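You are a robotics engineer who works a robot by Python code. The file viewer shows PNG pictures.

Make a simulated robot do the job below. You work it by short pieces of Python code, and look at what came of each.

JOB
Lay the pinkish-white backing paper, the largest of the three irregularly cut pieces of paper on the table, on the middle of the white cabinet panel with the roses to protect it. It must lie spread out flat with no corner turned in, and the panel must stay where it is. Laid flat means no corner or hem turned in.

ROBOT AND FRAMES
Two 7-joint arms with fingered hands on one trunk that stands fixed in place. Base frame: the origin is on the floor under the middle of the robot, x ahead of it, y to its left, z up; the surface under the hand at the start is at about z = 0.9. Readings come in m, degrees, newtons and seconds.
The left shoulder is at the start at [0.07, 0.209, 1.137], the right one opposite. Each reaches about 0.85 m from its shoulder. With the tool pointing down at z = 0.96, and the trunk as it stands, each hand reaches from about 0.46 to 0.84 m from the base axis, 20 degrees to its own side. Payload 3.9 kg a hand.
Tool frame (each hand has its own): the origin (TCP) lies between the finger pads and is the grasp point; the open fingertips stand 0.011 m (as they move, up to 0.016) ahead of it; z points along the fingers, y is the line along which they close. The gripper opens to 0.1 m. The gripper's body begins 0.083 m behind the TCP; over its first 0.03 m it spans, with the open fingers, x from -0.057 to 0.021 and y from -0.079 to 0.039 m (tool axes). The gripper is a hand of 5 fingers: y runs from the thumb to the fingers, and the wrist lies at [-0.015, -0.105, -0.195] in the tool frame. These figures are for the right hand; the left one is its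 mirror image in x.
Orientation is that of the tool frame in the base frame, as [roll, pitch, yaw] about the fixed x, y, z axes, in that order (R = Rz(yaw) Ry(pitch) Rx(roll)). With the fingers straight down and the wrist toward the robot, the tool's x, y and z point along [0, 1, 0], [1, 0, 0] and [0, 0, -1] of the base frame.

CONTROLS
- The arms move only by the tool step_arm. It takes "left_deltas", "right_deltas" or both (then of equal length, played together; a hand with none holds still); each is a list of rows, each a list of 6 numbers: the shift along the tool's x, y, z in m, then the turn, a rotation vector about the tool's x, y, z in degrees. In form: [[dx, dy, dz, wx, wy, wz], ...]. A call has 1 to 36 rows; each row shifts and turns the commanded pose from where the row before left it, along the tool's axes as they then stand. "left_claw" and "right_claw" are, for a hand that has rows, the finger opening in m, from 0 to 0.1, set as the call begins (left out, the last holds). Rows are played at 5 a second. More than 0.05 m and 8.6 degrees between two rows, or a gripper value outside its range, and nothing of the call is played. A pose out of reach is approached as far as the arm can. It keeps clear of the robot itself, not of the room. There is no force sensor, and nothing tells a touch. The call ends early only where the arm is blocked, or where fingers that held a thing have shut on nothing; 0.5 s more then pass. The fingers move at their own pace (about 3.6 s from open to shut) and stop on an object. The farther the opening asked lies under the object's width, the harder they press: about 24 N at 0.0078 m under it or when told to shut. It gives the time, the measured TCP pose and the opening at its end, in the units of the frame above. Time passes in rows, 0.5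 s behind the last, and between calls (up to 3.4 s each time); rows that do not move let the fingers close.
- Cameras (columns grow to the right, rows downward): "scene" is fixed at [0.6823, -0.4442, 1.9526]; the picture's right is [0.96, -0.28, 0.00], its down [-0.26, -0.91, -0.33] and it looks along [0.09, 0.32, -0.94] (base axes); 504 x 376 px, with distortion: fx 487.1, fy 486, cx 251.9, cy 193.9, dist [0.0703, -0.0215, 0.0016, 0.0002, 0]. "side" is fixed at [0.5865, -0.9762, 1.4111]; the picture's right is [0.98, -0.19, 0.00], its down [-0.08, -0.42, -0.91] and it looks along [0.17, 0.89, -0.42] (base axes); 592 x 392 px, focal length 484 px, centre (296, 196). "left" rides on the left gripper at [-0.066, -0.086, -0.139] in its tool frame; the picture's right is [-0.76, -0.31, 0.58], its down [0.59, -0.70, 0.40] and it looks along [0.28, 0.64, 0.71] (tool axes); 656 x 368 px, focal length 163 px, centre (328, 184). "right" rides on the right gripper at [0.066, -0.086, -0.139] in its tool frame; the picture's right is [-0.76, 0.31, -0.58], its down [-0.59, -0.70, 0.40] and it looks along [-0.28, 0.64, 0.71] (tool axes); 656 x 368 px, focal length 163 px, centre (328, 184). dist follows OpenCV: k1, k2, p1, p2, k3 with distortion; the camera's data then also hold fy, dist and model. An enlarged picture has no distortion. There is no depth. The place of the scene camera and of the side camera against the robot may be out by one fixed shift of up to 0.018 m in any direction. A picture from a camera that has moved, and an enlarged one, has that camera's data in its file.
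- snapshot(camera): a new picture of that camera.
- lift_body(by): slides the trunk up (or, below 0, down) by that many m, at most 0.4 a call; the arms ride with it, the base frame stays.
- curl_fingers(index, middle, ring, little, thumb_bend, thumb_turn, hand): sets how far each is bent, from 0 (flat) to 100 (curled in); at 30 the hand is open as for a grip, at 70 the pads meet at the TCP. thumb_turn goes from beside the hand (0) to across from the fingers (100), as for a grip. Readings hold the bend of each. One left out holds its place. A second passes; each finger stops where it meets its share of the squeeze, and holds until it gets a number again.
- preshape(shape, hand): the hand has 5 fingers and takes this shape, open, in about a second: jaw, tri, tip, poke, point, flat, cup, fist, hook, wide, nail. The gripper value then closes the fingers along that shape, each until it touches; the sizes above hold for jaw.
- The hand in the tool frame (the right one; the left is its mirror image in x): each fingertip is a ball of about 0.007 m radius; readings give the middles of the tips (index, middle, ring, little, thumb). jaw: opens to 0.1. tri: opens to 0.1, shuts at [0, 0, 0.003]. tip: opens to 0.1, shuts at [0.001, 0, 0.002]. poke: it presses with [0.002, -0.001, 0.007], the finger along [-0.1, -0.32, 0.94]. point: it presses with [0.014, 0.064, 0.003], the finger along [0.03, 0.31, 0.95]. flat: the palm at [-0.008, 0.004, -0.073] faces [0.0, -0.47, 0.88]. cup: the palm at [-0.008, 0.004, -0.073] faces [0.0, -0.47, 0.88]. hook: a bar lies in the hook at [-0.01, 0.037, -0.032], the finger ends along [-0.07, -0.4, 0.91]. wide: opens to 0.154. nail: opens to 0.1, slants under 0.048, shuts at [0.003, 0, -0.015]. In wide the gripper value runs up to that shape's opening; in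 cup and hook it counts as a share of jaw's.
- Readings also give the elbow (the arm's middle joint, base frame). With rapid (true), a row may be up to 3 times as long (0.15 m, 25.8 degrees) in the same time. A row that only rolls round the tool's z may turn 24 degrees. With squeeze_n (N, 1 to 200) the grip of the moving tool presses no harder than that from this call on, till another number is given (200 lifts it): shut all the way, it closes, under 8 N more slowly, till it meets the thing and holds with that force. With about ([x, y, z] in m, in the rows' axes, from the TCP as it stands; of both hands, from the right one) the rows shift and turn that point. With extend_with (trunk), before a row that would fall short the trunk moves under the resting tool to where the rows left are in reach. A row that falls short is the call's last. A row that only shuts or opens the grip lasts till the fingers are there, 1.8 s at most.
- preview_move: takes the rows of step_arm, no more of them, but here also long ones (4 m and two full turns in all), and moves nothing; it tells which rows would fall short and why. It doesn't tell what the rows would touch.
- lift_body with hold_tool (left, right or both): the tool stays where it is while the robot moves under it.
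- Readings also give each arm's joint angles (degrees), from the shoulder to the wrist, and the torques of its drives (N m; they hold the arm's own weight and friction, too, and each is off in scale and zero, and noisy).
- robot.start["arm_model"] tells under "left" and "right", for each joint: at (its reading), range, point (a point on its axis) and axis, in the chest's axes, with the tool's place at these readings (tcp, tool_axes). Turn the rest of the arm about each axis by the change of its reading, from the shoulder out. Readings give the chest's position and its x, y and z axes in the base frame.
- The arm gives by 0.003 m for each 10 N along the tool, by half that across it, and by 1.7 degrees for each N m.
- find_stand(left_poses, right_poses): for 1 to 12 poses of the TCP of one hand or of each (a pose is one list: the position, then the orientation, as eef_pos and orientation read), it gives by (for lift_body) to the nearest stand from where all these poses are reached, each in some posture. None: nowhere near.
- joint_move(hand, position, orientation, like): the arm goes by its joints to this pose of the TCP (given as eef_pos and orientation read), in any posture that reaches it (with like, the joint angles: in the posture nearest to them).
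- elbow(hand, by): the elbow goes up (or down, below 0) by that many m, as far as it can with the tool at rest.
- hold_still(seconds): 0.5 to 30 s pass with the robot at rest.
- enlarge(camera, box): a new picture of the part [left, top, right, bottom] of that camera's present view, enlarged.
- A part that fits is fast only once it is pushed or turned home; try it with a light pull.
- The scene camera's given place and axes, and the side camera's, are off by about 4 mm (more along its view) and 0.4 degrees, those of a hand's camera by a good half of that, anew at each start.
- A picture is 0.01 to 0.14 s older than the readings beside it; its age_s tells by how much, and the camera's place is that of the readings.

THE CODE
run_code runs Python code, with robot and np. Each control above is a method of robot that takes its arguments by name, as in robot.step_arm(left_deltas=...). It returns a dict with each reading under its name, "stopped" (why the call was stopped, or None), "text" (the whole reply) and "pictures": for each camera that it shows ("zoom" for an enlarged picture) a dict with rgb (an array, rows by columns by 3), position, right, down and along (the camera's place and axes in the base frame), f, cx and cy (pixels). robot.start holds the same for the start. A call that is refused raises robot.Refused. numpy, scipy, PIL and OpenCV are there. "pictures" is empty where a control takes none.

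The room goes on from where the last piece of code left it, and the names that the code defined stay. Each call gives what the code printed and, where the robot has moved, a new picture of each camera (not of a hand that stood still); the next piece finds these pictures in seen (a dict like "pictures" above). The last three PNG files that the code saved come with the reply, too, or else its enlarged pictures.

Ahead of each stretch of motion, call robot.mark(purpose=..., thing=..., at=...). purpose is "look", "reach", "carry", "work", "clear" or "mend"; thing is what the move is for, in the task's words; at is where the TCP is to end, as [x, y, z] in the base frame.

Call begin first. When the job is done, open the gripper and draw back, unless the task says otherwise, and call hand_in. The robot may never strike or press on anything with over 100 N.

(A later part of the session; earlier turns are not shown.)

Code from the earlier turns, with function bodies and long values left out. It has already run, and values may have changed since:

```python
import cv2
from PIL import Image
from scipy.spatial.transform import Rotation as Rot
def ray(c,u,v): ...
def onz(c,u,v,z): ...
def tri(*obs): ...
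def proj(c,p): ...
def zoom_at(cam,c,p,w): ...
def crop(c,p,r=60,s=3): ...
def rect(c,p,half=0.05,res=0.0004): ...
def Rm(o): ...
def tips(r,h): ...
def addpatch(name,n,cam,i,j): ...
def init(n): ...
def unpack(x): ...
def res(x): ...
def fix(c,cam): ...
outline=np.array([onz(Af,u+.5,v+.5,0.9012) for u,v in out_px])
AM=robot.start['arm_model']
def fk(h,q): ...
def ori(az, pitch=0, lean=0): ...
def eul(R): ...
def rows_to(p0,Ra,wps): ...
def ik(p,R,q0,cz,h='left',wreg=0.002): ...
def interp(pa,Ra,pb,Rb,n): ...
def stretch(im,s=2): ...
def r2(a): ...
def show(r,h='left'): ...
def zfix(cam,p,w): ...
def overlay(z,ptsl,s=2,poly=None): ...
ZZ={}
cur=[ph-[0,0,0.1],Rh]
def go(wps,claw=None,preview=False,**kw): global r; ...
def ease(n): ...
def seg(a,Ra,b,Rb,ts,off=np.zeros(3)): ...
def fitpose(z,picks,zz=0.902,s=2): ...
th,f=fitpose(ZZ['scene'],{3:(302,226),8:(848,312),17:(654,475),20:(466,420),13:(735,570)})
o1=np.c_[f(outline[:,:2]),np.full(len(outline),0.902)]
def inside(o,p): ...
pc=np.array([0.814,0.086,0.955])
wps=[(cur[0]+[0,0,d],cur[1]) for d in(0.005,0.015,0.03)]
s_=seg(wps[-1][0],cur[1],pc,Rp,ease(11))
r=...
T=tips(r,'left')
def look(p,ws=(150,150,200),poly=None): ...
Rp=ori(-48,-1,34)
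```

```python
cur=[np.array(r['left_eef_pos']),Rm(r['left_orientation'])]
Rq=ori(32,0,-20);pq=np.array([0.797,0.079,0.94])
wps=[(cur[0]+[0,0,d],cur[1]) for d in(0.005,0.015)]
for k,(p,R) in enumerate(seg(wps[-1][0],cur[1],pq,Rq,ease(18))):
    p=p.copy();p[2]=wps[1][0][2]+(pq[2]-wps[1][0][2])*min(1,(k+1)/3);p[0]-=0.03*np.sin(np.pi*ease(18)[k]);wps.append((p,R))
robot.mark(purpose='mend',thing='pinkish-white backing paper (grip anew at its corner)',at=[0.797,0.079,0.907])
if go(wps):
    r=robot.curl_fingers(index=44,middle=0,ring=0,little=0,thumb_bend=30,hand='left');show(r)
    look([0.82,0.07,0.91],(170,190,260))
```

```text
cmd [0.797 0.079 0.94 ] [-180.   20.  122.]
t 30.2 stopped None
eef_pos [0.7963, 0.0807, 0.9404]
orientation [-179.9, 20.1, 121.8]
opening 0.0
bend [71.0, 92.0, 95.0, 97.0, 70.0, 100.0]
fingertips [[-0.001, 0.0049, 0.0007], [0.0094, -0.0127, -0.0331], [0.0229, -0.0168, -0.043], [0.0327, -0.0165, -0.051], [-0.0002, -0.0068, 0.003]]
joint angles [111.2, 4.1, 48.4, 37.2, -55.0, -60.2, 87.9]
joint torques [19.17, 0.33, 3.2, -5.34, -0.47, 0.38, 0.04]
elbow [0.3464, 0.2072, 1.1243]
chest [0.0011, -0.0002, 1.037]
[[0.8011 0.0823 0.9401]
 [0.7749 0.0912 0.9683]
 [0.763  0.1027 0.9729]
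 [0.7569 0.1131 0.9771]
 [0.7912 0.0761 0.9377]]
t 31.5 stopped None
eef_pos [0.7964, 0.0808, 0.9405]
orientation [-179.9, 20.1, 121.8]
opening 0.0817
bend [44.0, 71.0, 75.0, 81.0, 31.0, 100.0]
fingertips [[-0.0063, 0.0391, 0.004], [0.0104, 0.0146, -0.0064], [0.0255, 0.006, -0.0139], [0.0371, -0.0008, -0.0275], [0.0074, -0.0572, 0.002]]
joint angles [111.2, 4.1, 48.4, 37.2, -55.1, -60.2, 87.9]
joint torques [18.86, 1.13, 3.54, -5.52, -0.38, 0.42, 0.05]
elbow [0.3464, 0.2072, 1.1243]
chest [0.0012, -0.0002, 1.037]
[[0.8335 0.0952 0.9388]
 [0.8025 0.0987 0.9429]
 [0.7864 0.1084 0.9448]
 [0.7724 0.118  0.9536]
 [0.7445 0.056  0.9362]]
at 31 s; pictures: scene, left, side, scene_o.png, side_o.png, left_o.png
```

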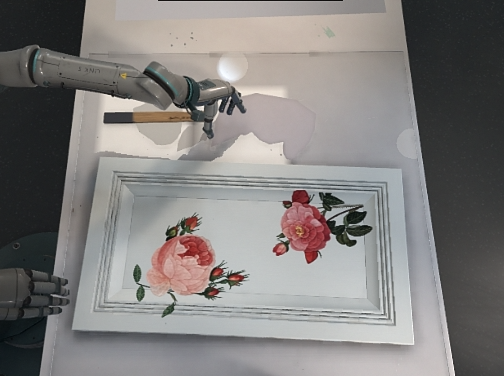

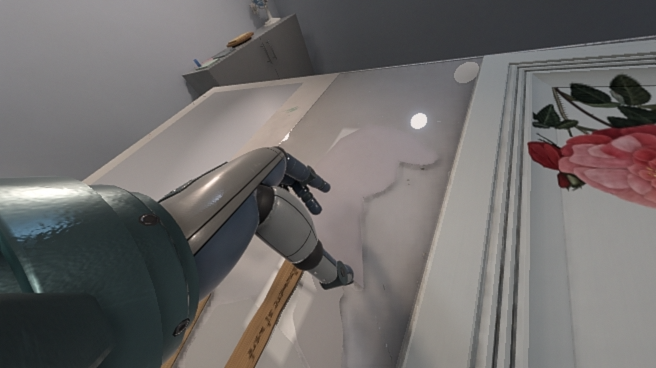

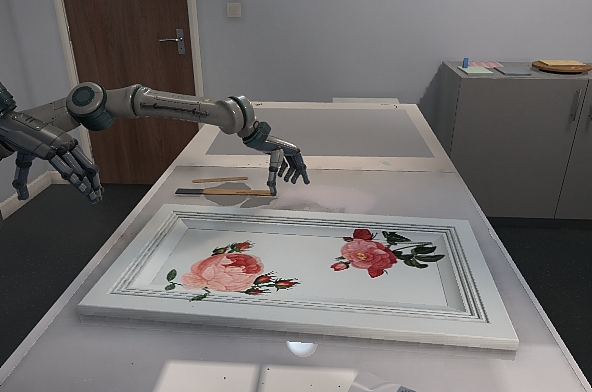

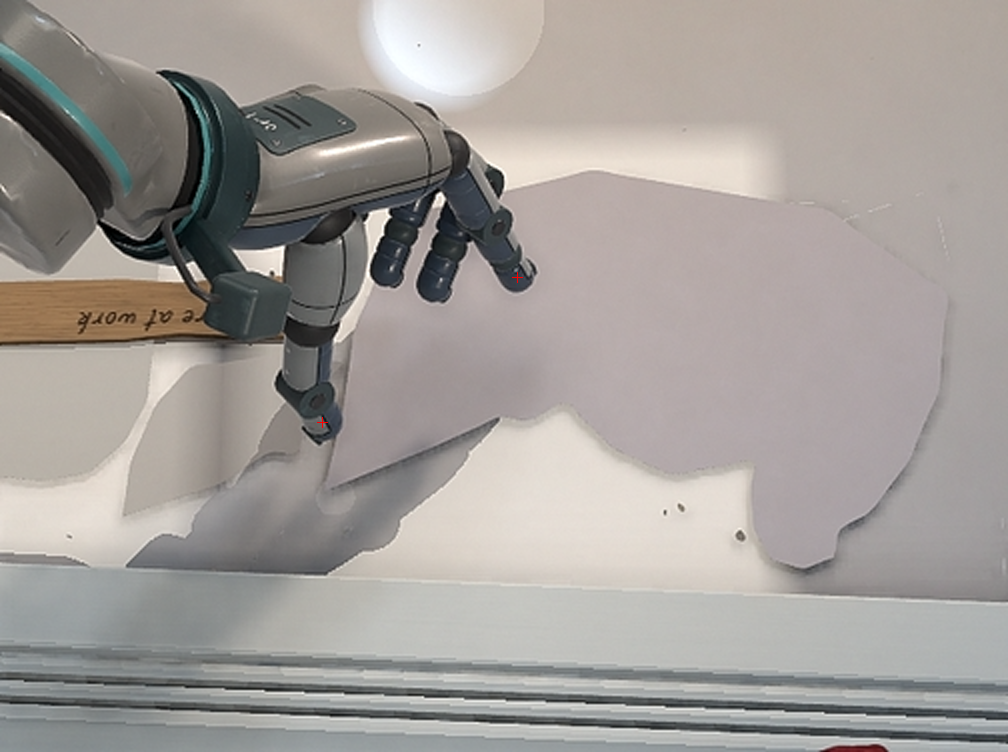

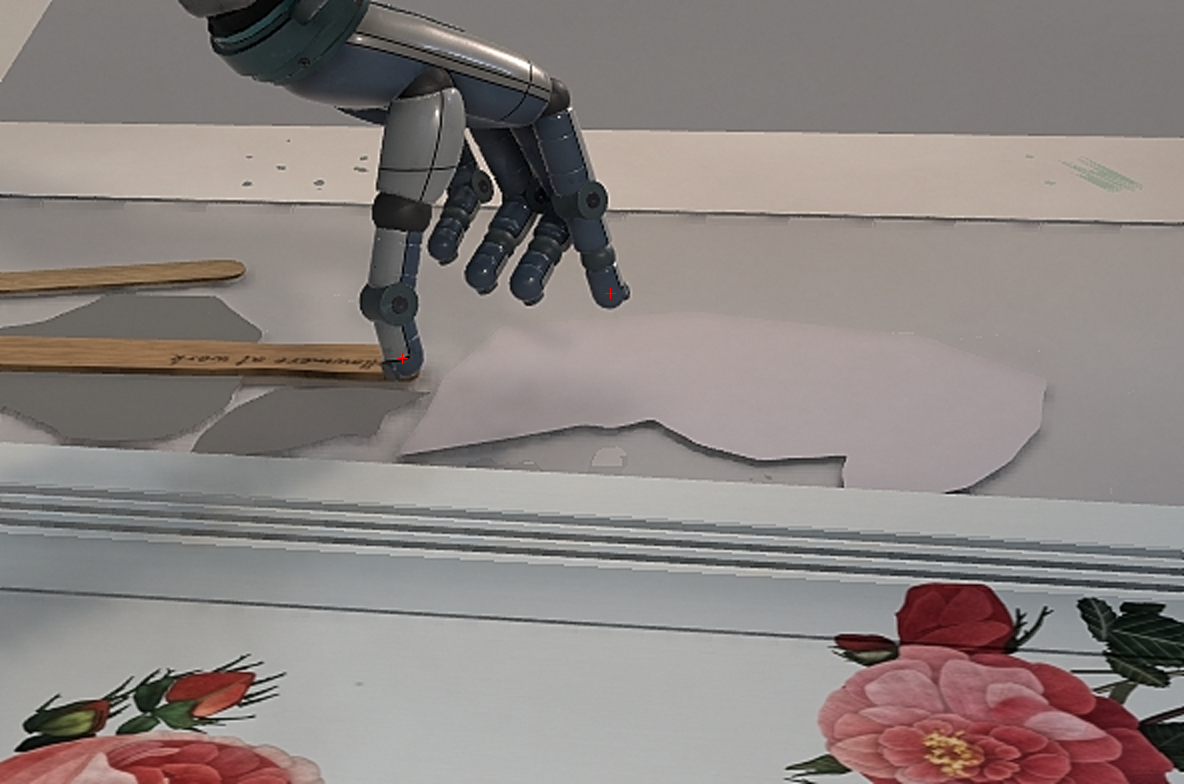

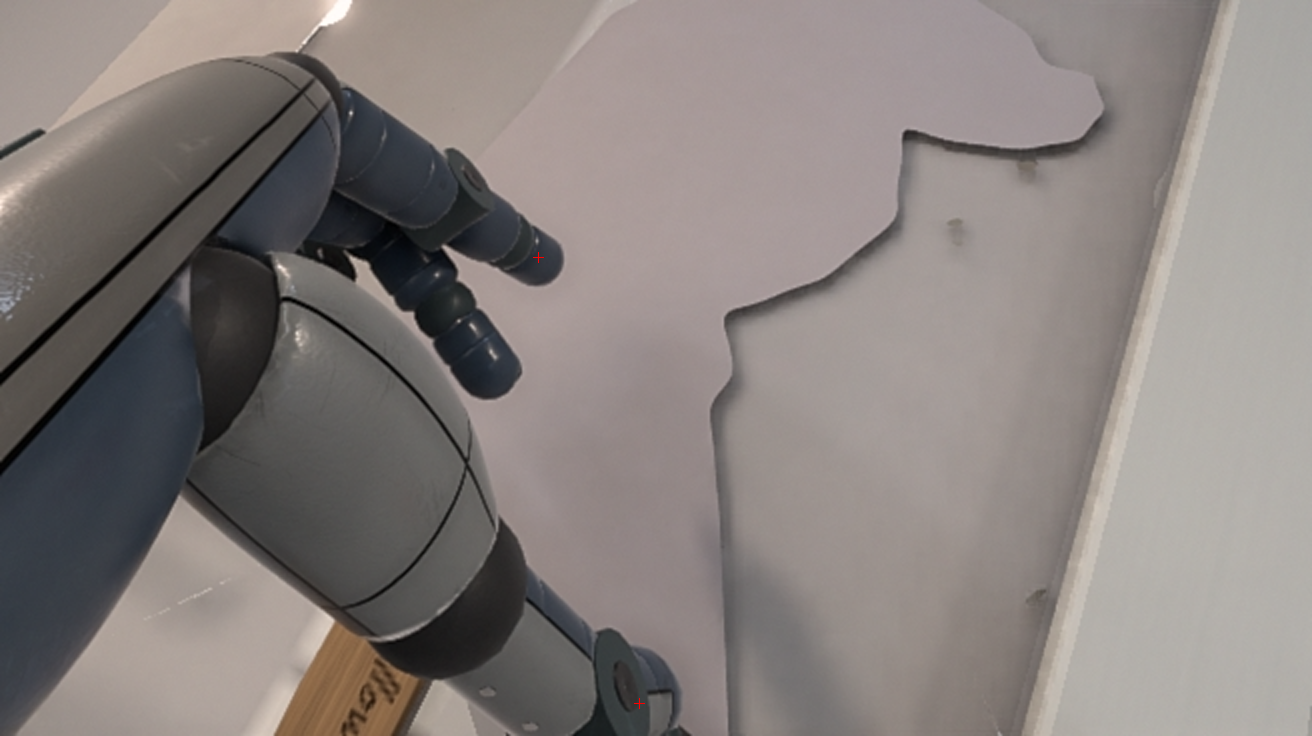

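```python
th,f=fitpose(ZZ['scene'],{0:(326,490),8:(948,296),17:(752,463),20:(563,405),13:(837,557),5:(596,171)})
o2=np.c_[f(outline[:,:2]),np.full(len(outline),0.902)]
print(onz(ZZ['scene'],163,245,0.902))
s=robot.snapshot(camera='left');print(s['text'])
```

```text
rot 10.540875001917245 centroid [0.8851 0.0737] corner [0.7409 0.044 ] resid 0.0016876928747339148
[0.7402 0.044  0.902 ]
taken
at 31 s; pictures: none, as the robot has not moved
```

```python
Rq=ori(36,-1,-19)
go(seg(cur[0],cur[1],[0.801,0.082,0.929],Rq,ease(4)))
look([0.80,0.07,0.91],(0,130,260),o2)
```

```text
cmd [0.801 0.082 0.929] [-178.9   19.   126.3]
t 32.8 stopped None
eef_pos [0.7996, 0.0831, 0.9282]
orientation [-179.1, 19.1, 126.0]
opening 0.0824
bend [43.0, 22.0, 30.0, 47.0, 27.0, 100.0]
fingertips [[-0.0066, 0.04, 0.0041], [0.0099, 0.0712, -0.0053], [0.0295, 0.0588, -0.0075], [0.0433, 0.041, -0.0196], [0.0074, -0.0572, 0.002]]
joint angles [108.1, 0.6, 47.6, 30.6, -53.5, -63.8, 90.2]
joint torques [19.4, 0.98, 2.72, -5.3, -0.54, 0.41, 0.05]
elbow [0.3506, 0.191, 1.1103]
chest [0.0012, -0.0001, 1.037]
[[0.8365 0.1003 0.9259]
 [0.851  0.1337 0.9289]
 [0.8296 0.142  0.9248]
 [0.8053 0.1455 0.9319]
 [0.7494 0.0548 0.9247]]
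at 33 s; pictures: scene, left, side, side_o.png, left_o.png
```

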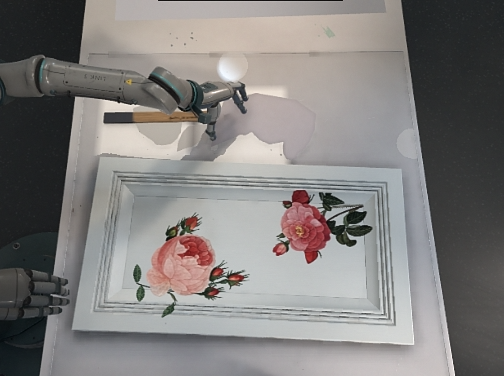

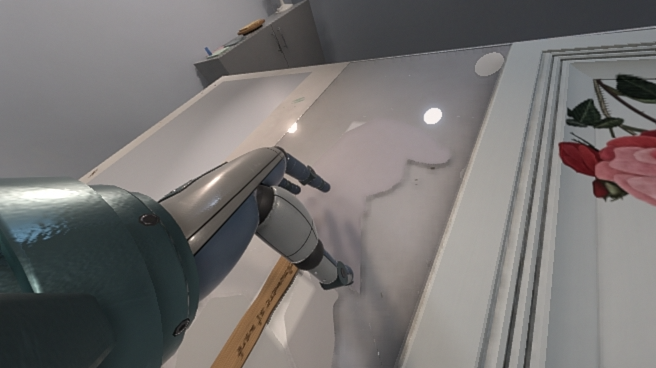

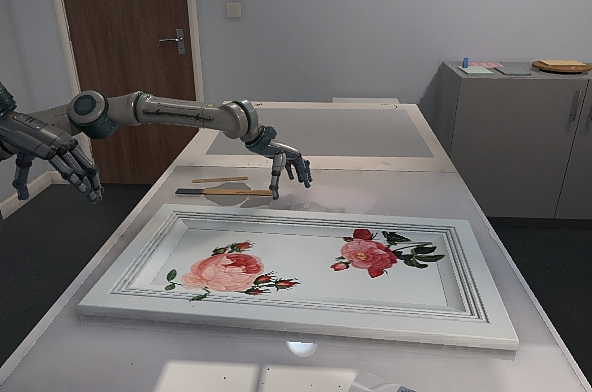

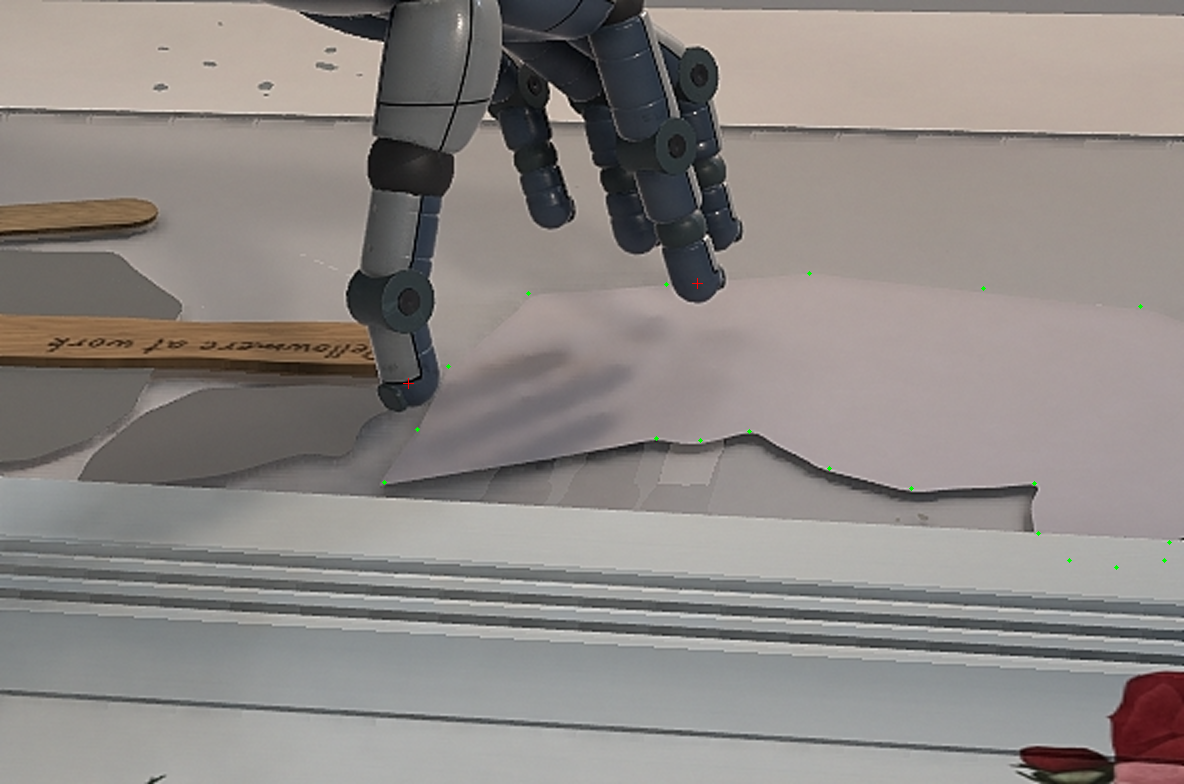

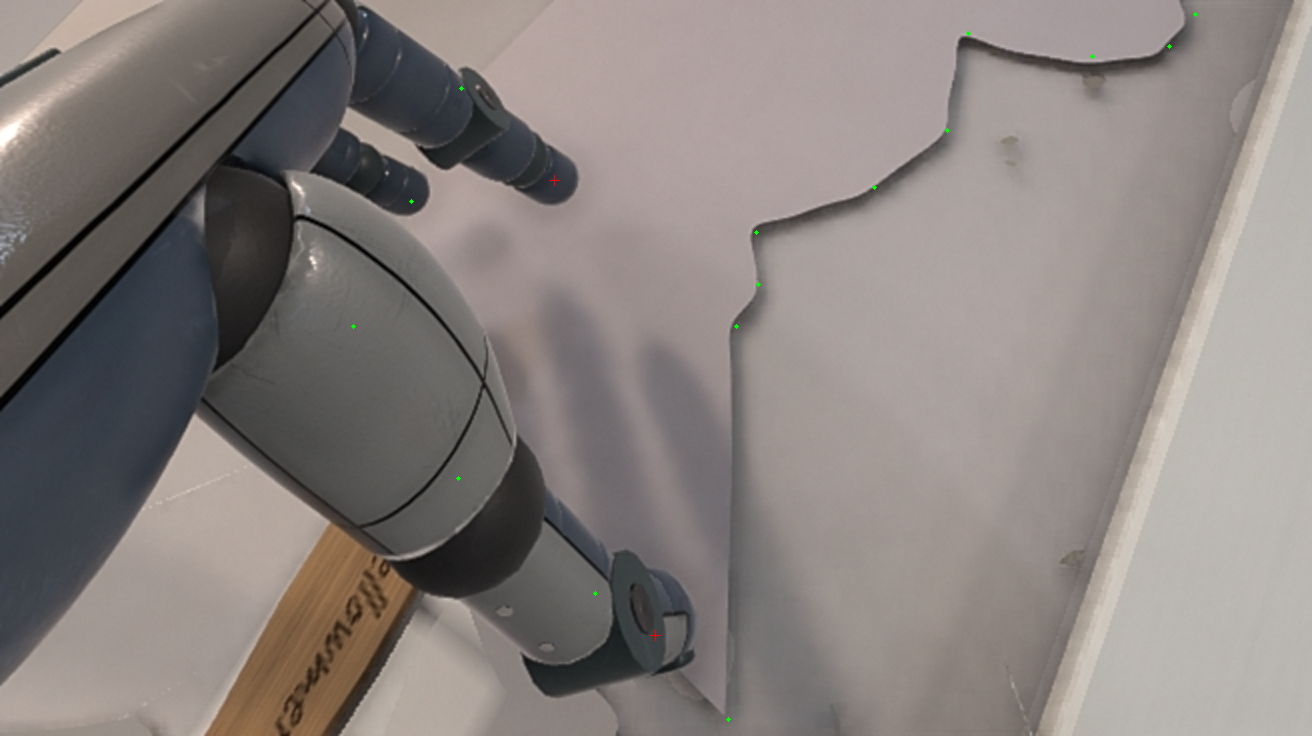

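```python
Rq=ori(36,-2.4,-20)
if go(seg(cur[0],cur[1],[0.8025,0.081,0.9065],Rq,ease(8))):
    look([0.80,0.07,0.91],(0,130,0),o2);Image.open('side_o.png').save('touch.png')
    r=robot.curl_fingers(thumb_bend=52,hand='left');show(r)
    look([0.80,0.07,0.91],(0,130,260),o2)
```

```text
cmd [0.8025 0.081  0.9065] [-177.4   20.   126.9]
t 34.9 stopped None
eef_pos [0.8022, 0.0804, 0.91]
orientation [-177.6, 20.2, 126.8]
opening 0.0809
bend [43.0, 1.0, 0.0, 0.0, 9.0, 100.0]
fingertips [[-0.0066, 0.04, 0.0041], [0.0099, 0.1012, -0.0208], [0.0317, 0.0924, -0.0266], [0.0542, 0.0731, -0.0382], [0.0044, -0.0549, 0.0035]]
joint angles [106.1, 0.6, 47.3, 29.8, -52.9, -61.7, 90.0]
joint torques [15.92, 0.17, 2.69, -4.3, -0.14, 0.07, -0.04]
elbow [0.3521, 0.191, 1.0973]
chest [0.0006, -0.0002, 1.037]
[[0.839  0.0977 0.9069]
 [0.8749 0.1535 0.9221]
 [0.8545 0.1665 0.9204]
 [0.8242 0.1755 0.9242]
 [0.7559 0.0504 0.9074]]
t 36.0 stopped None
eef_pos [0.8023, 0.0799, 0.91]
orientation [-177.2, 20.4, 127.1]
opening 0.0832
bend [44.0, 0.0, 0.0, 0.0, 19.0, 100.0]
fingertips [[-0.0064, 0.0381, 0.004], [0.0095, 0.102, -0.0235], [0.0317, 0.0924, -0.0266], [0.0542, 0.0731, -0.0382], [0.0091, -0.0588, 0.0035]]
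joint angles [106.0, 0.5, 47.5, 29.4, -52.6, -62.0, 89.9]
joint torques [15.21, 0.5, 2.06, -4.39, -0.37, -0.37, -0.25]
elbow [0.3541, 0.1886, 1.0961]
chest [0.0006, -0.0003, 1.037]
[[0.8373 0.0963 0.9067]
 [0.8752 0.1543 0.924 ]
 [0.8544 0.1662 0.9196]
 [0.8241 0.1752 0.9235]
 [0.7503 0.051  0.9062]]
at 36 s; pictures: scene, left, side, touch.png, side_o.png, left_o.png
```

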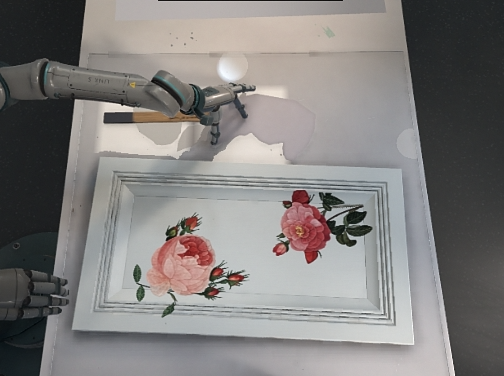

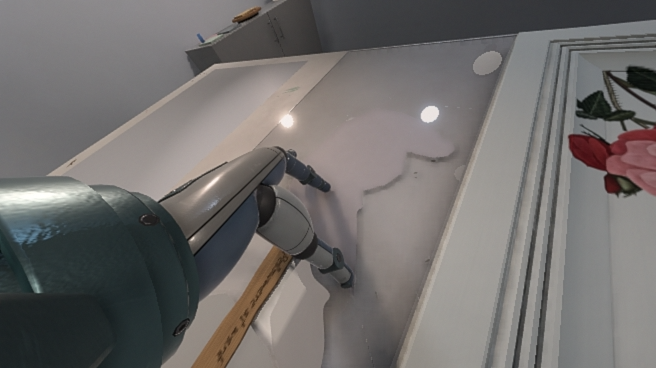

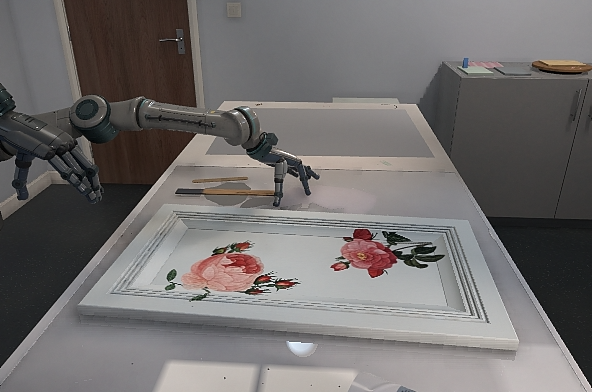

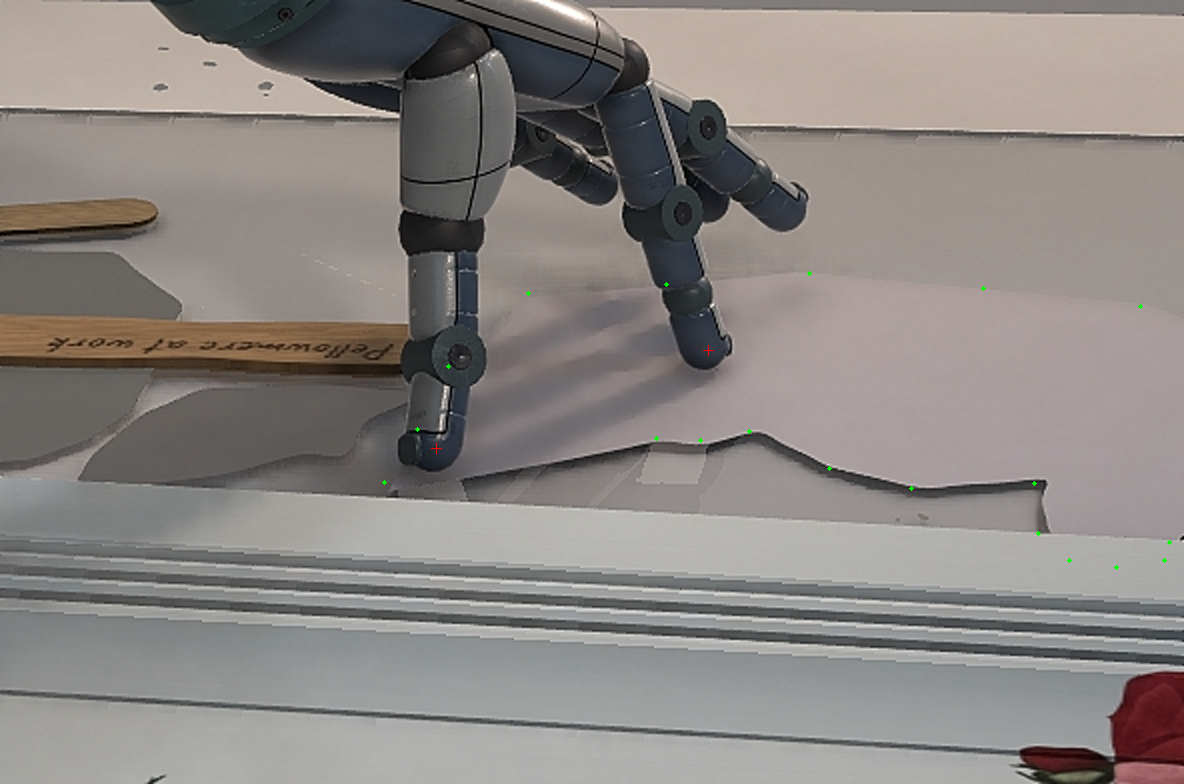

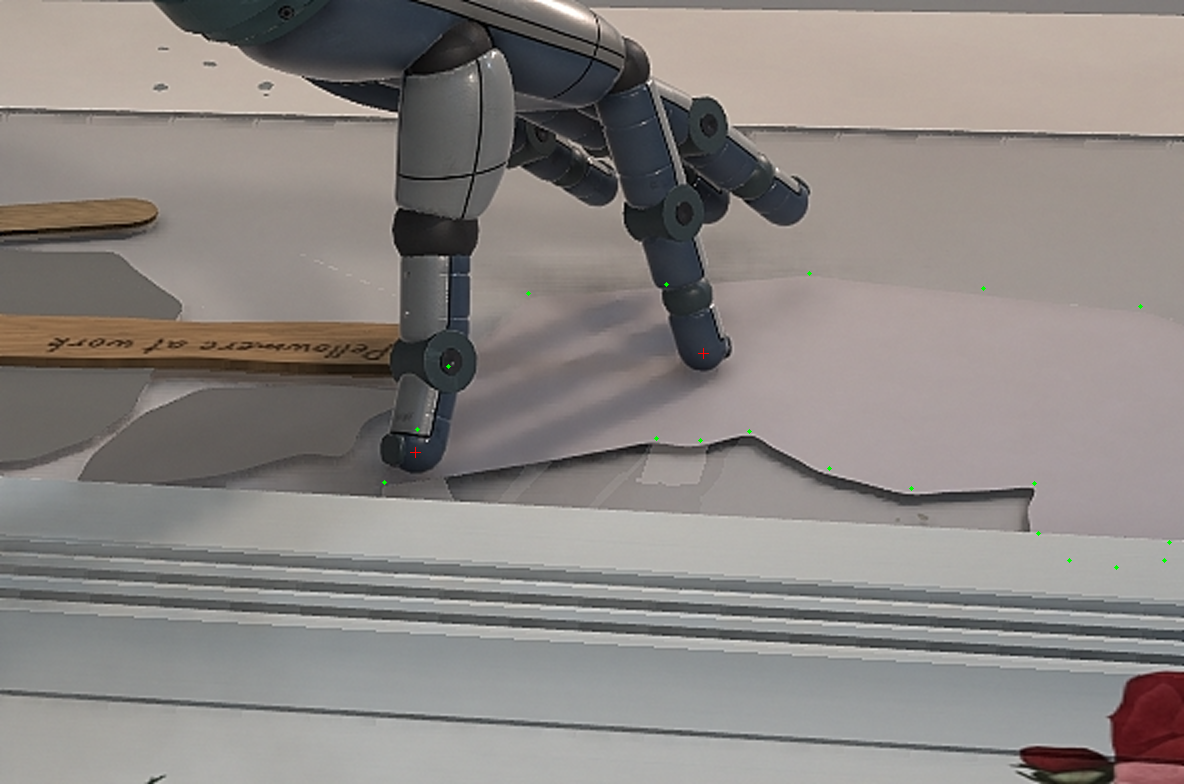

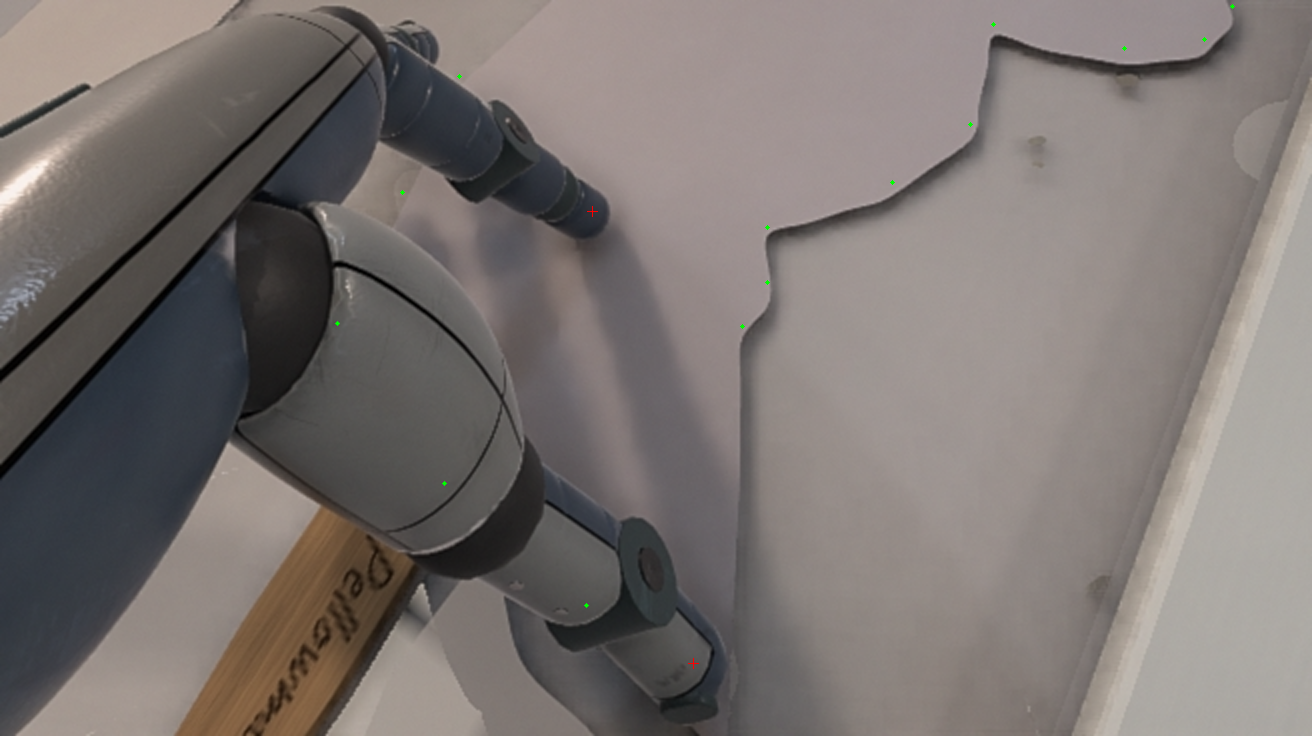

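```python
r=robot.hold_still(seconds=1.2);show(r)
look([0.80,0.07,0.91],(0,130,260),o2)
```

```text
t 37.2 stopped None
eef_pos [0.8022, 0.0801, 0.9101]
orientation [-177.2, 20.4, 127.1]
opening 0.0838
bend [44.0, 0.0, 0.0, 0.0, 20.0, 100.0]
fingertips [[-0.006, 0.0402, 0.0041], [0.0095, 0.102, -0.0235], [0.0317, 0.0924, -0.0266], [0.0542, 0.0731, -0.0382], [0.0091, -0.0588, 0.0035]]
joint angles [105.9, 0.5, 47.6, 29.3, -52.5, -62.2, 89.8]
joint torques [15.47, 0.73, 1.85, -3.94, -0.41, -0.3, -0.21]
elbow [0.3541, 0.1886, 1.0961]
chest [0.0006, -0.0003, 1.037]
[[0.8387 0.098  0.9065]
 [0.8751 0.1545 0.9241]
 [0.8543 0.1664 0.9197]
 [0.824  0.1754 0.9236]
 [0.7502 0.0512 0.9063]]
at 37 s; pictures: scene, side, side_o.png, left_o.png
```

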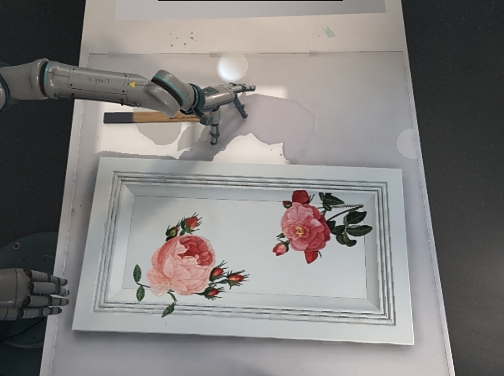

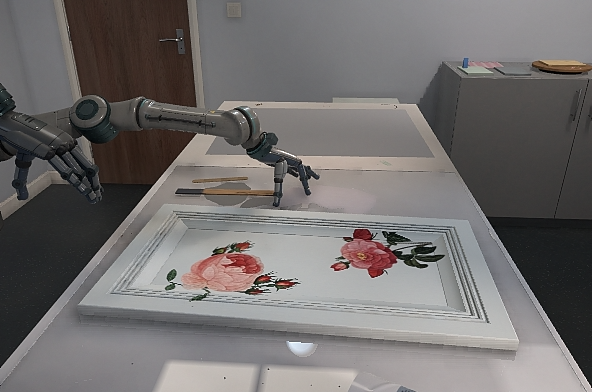

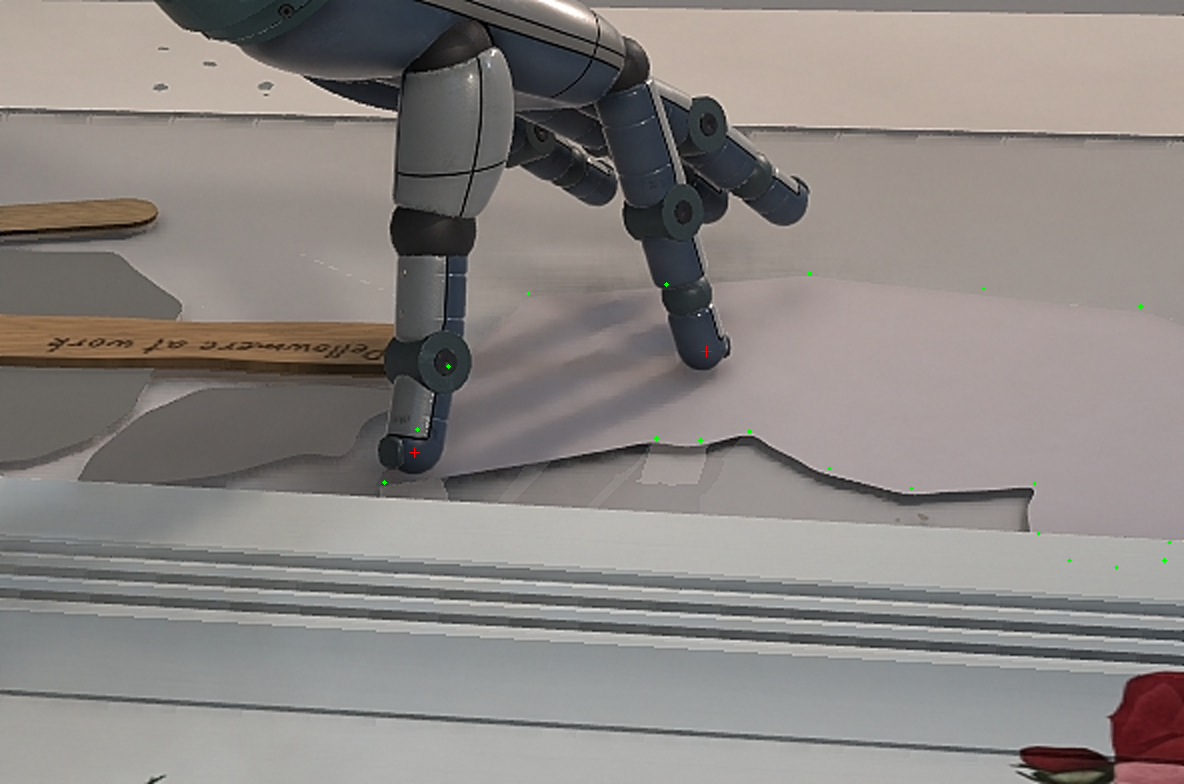

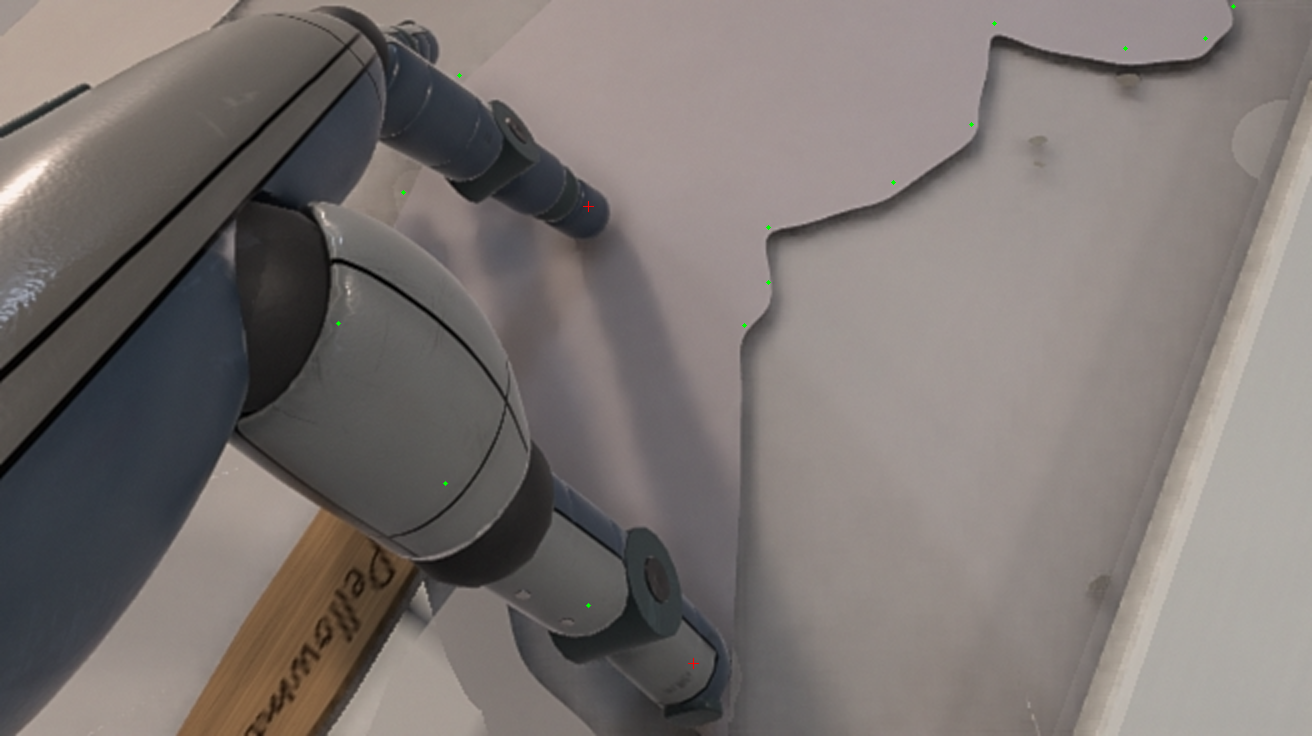

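```python
def jac(q,P,cz=1.037):
    a=AM['left'];T=np.eye(4);J=[]
    for i in range(7):
        p=np.array(a['point'][i]);ax=np.array(a['axis'][i]);pw=T[:3,:3]@p+T[:3,3]+[0.0007,0,cz];aw=T[:3,:3]@ax
        J.append(np.cross(aw,P-pw))
        R=Rot.from_rotvec(ax/np.linalg.norm(ax)*np.radians(q[i]-a['at'][i])).as_matrix();M=np.eye(4);M[:3,:3]=R;M[:3,3]=p-R@p;T=T@M
    return np.array(J)
T=tips(r,'left');q=r['left_joint angles']
free=np.mean([[19.17,0.33,3.2,-5.34,-0.47,0.38,0.04],[18.86,1.13,3.54,-5.52,-0.38,0.42,0.05],[19.4,0.98,2.72,-5.3,-0.54,0.41,0.05],[19.4,0.98,2.72,-5.3,-0.54,0.41,0.05]],0)
Ji,Jt=jac(q,T[0]),jac(q,T[4]);print(Ji.T);print(Jt.T)
w=1/np.array([.3,.3,.3,.2,.08,.08,.04])
for tq in ([15.92,0.17,2.69,-4.3,-0.14,0.07,-0.04],np.mean([[15.21,0.5,2.06,-4.39,-0.37,-0.37,-0.25],r['left_joint torques']],0)):
    M=np.c_[Ji[:,2],Jt[:,2],Jt[:,0],Jt[:,1]];d=free-np.array(tq)
    x=np.linalg.lstsq(M*w[:,None],d*w,rcond=None)[0];print('index z, thumb z, thumb x, thumb y',x,(M@x-d))
```

```text
[[ 0.1305  0.1064 -0.0292 -0.1933 -0.066   0.1158  0.0135]
 [ 0.      0.7029 -0.3358 -0.308  -0.1596 -0.1545  0.0115]
 [ 0.768   0.0303  0.1131 -0.3452 -0.0654  0.0945  0.0124]]
[[ 0.1307  0.1515 -0.042  -0.2267 -0.0625  0.1128  0.0498]
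 [ 0.      0.6177 -0.3118 -0.2449 -0.1667 -0.1488 -0.0573]
 [ 0.6795  0.0431  0.1574 -0.2947  0.0095  0.0757  0.0318]]
index z, thumb z, thumb x, thumb y [3.2772 0.6009 0.3446 0.3453] [-0.3172 -0.2942 -0.0119 -0.406   0.0547  0.0076 -0.0305]
index z, thumb z, thumb x, thumb y [ 1.8558  2.8499  1.7083 -0.9878] [-0.2824 -0.4122 -0.1955 -0.4258  0.0562 -0.009  -0.0223]
at 37 s; pictures: none, as the robot has not moved
```

```python
r=robot.curl_fingers(index=58,hand='left');show(r)
look([0.80,0.07,0.91],(0,130,260),o2)
```

```text
t 38.2 stopped None
eef_pos [0.8022, 0.0799, 0.9103]
orientation [-177.3, 20.6, 127.0]
opening 0.0763
bend [48.0, 0.0, 0.0, 0.0, 16.0, 100.0]
fingertips [[-0.006, 0.0322, 0.0048], [0.0095, 0.102, -0.0235], [0.0317, 0.0924, -0.0266], [0.0542, 0.0731, -0.0382], [0.0104, -0.0591, 0.0024]]
joint angles [106.0, 0.5, 47.5, 29.4, -52.6, -62.1, 89.9]
joint torques [15.2, 0.51, 2.01, -4.3, -0.4, -0.34, -0.23]
elbow [0.3541, 0.1886, 1.0961]
chest [0.0005, -0.0004, 1.037]
[[0.8324 0.0929 0.9065]
 [0.8751 0.1542 0.9244]
 [0.8544 0.1661 0.9199]
 [0.8241 0.1752 0.9237]
 [0.749  0.0522 0.907 ]]
at 38 s; pictures: scene, left, side, side_o.png, left_o.png
```

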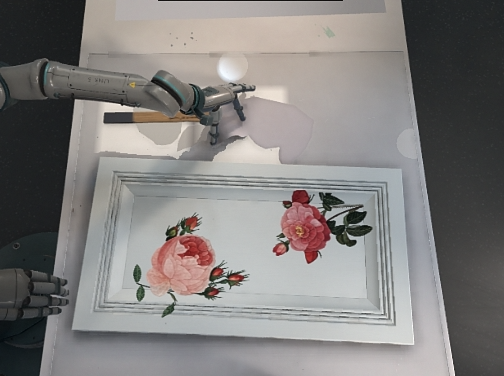

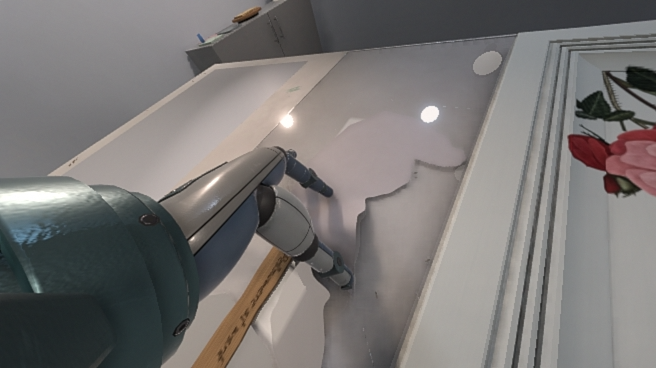

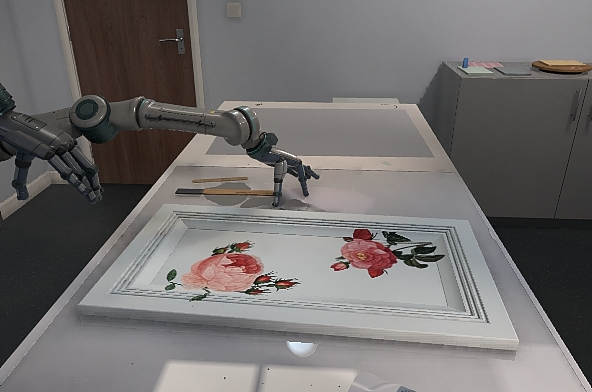

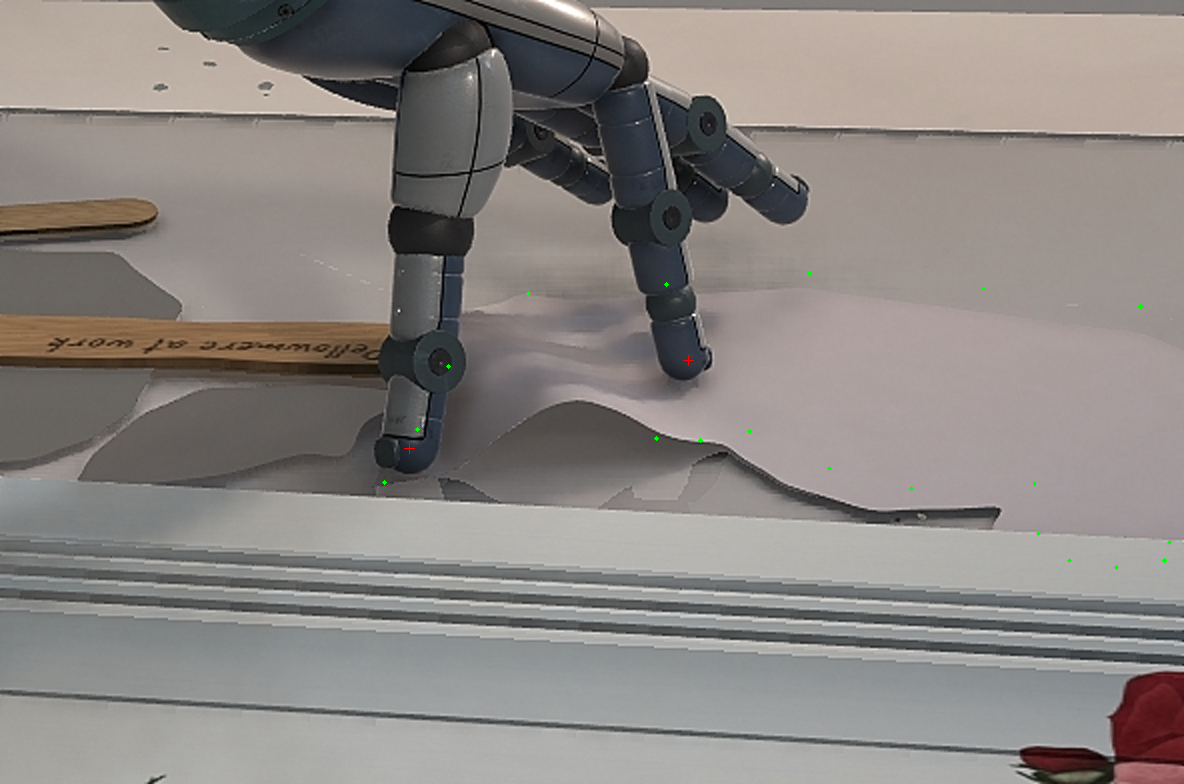

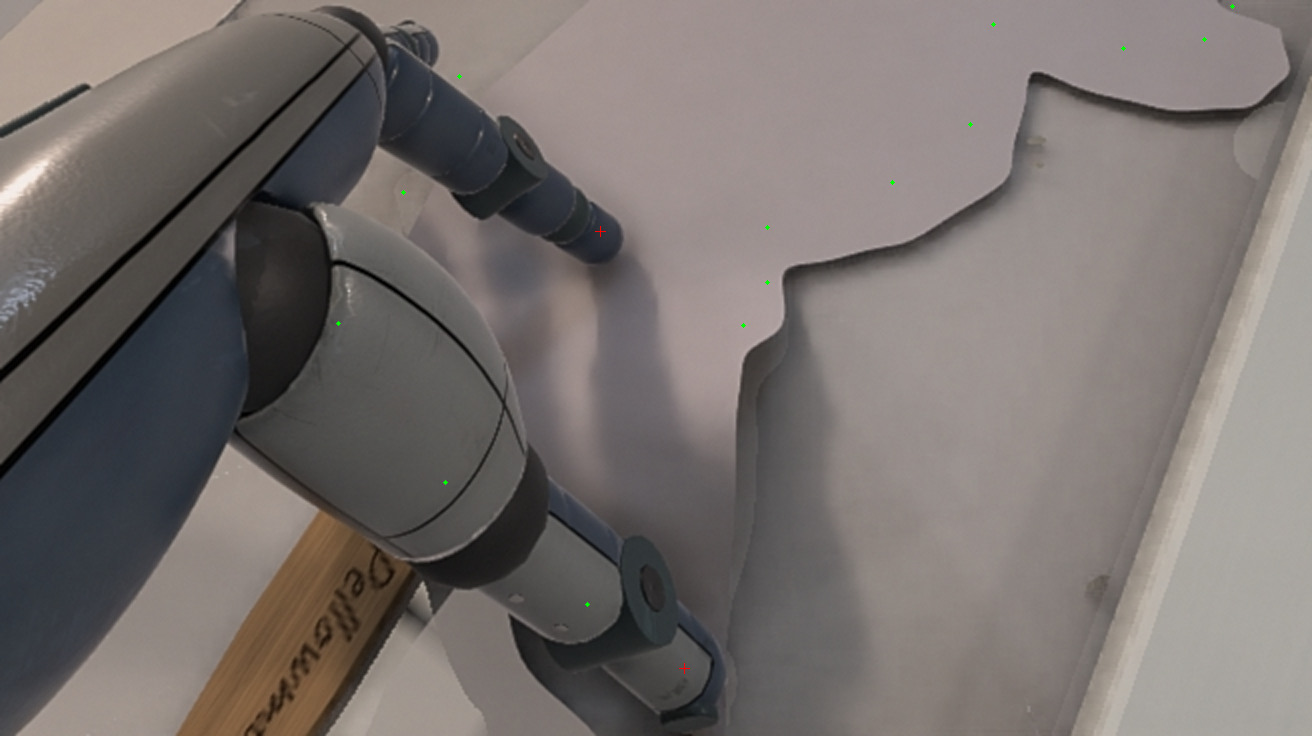

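```python
go(seg(cur[0],cur[1],cur[0]+[0,0,0.0018],ori(36,-2.7,-20),[.5,1]),squeeze_n=40)
look([0.80,0.07,0.91],(0,130,260),o2)
```

```text
cmd [0.8025 0.081  0.9083] [-177.1   20.   127. ]
t 39.1 stopped None
eef_pos [0.8017, 0.0806, 0.9106]
orientation [-177.0, 20.2, 127.2]
opening 0.0769
bend [48.0, 0.0, 0.0, 0.0, 16.0, 100.0]
fingertips [[-0.0065, 0.0319, 0.0053], [0.0095, 0.102, -0.0235], [0.0317, 0.0924, -0.0266], [0.0542, 0.0731, -0.0382], [0.0114, -0.0571, 0.0021]]
joint angles [105.5, 0.1, 47.9, 28.0, -52.0, -63.0, 89.3]
joint torques [15.9, 0.73, 2.03, -4.59, -0.4, -0.09, -0.13]
elbow [0.353, 0.1864, 1.0941]
chest [0.0004, -0.0004, 1.037]
[[0.832  0.0929 0.9063]
 [0.8746 0.155  0.9243]
 [0.8538 0.1669 0.92  ]
 [0.8235 0.1759 0.9241]
 [0.7495 0.0548 0.9075]]
at 39 s; pictures: scene, side, side_o.png, left_o.png
```

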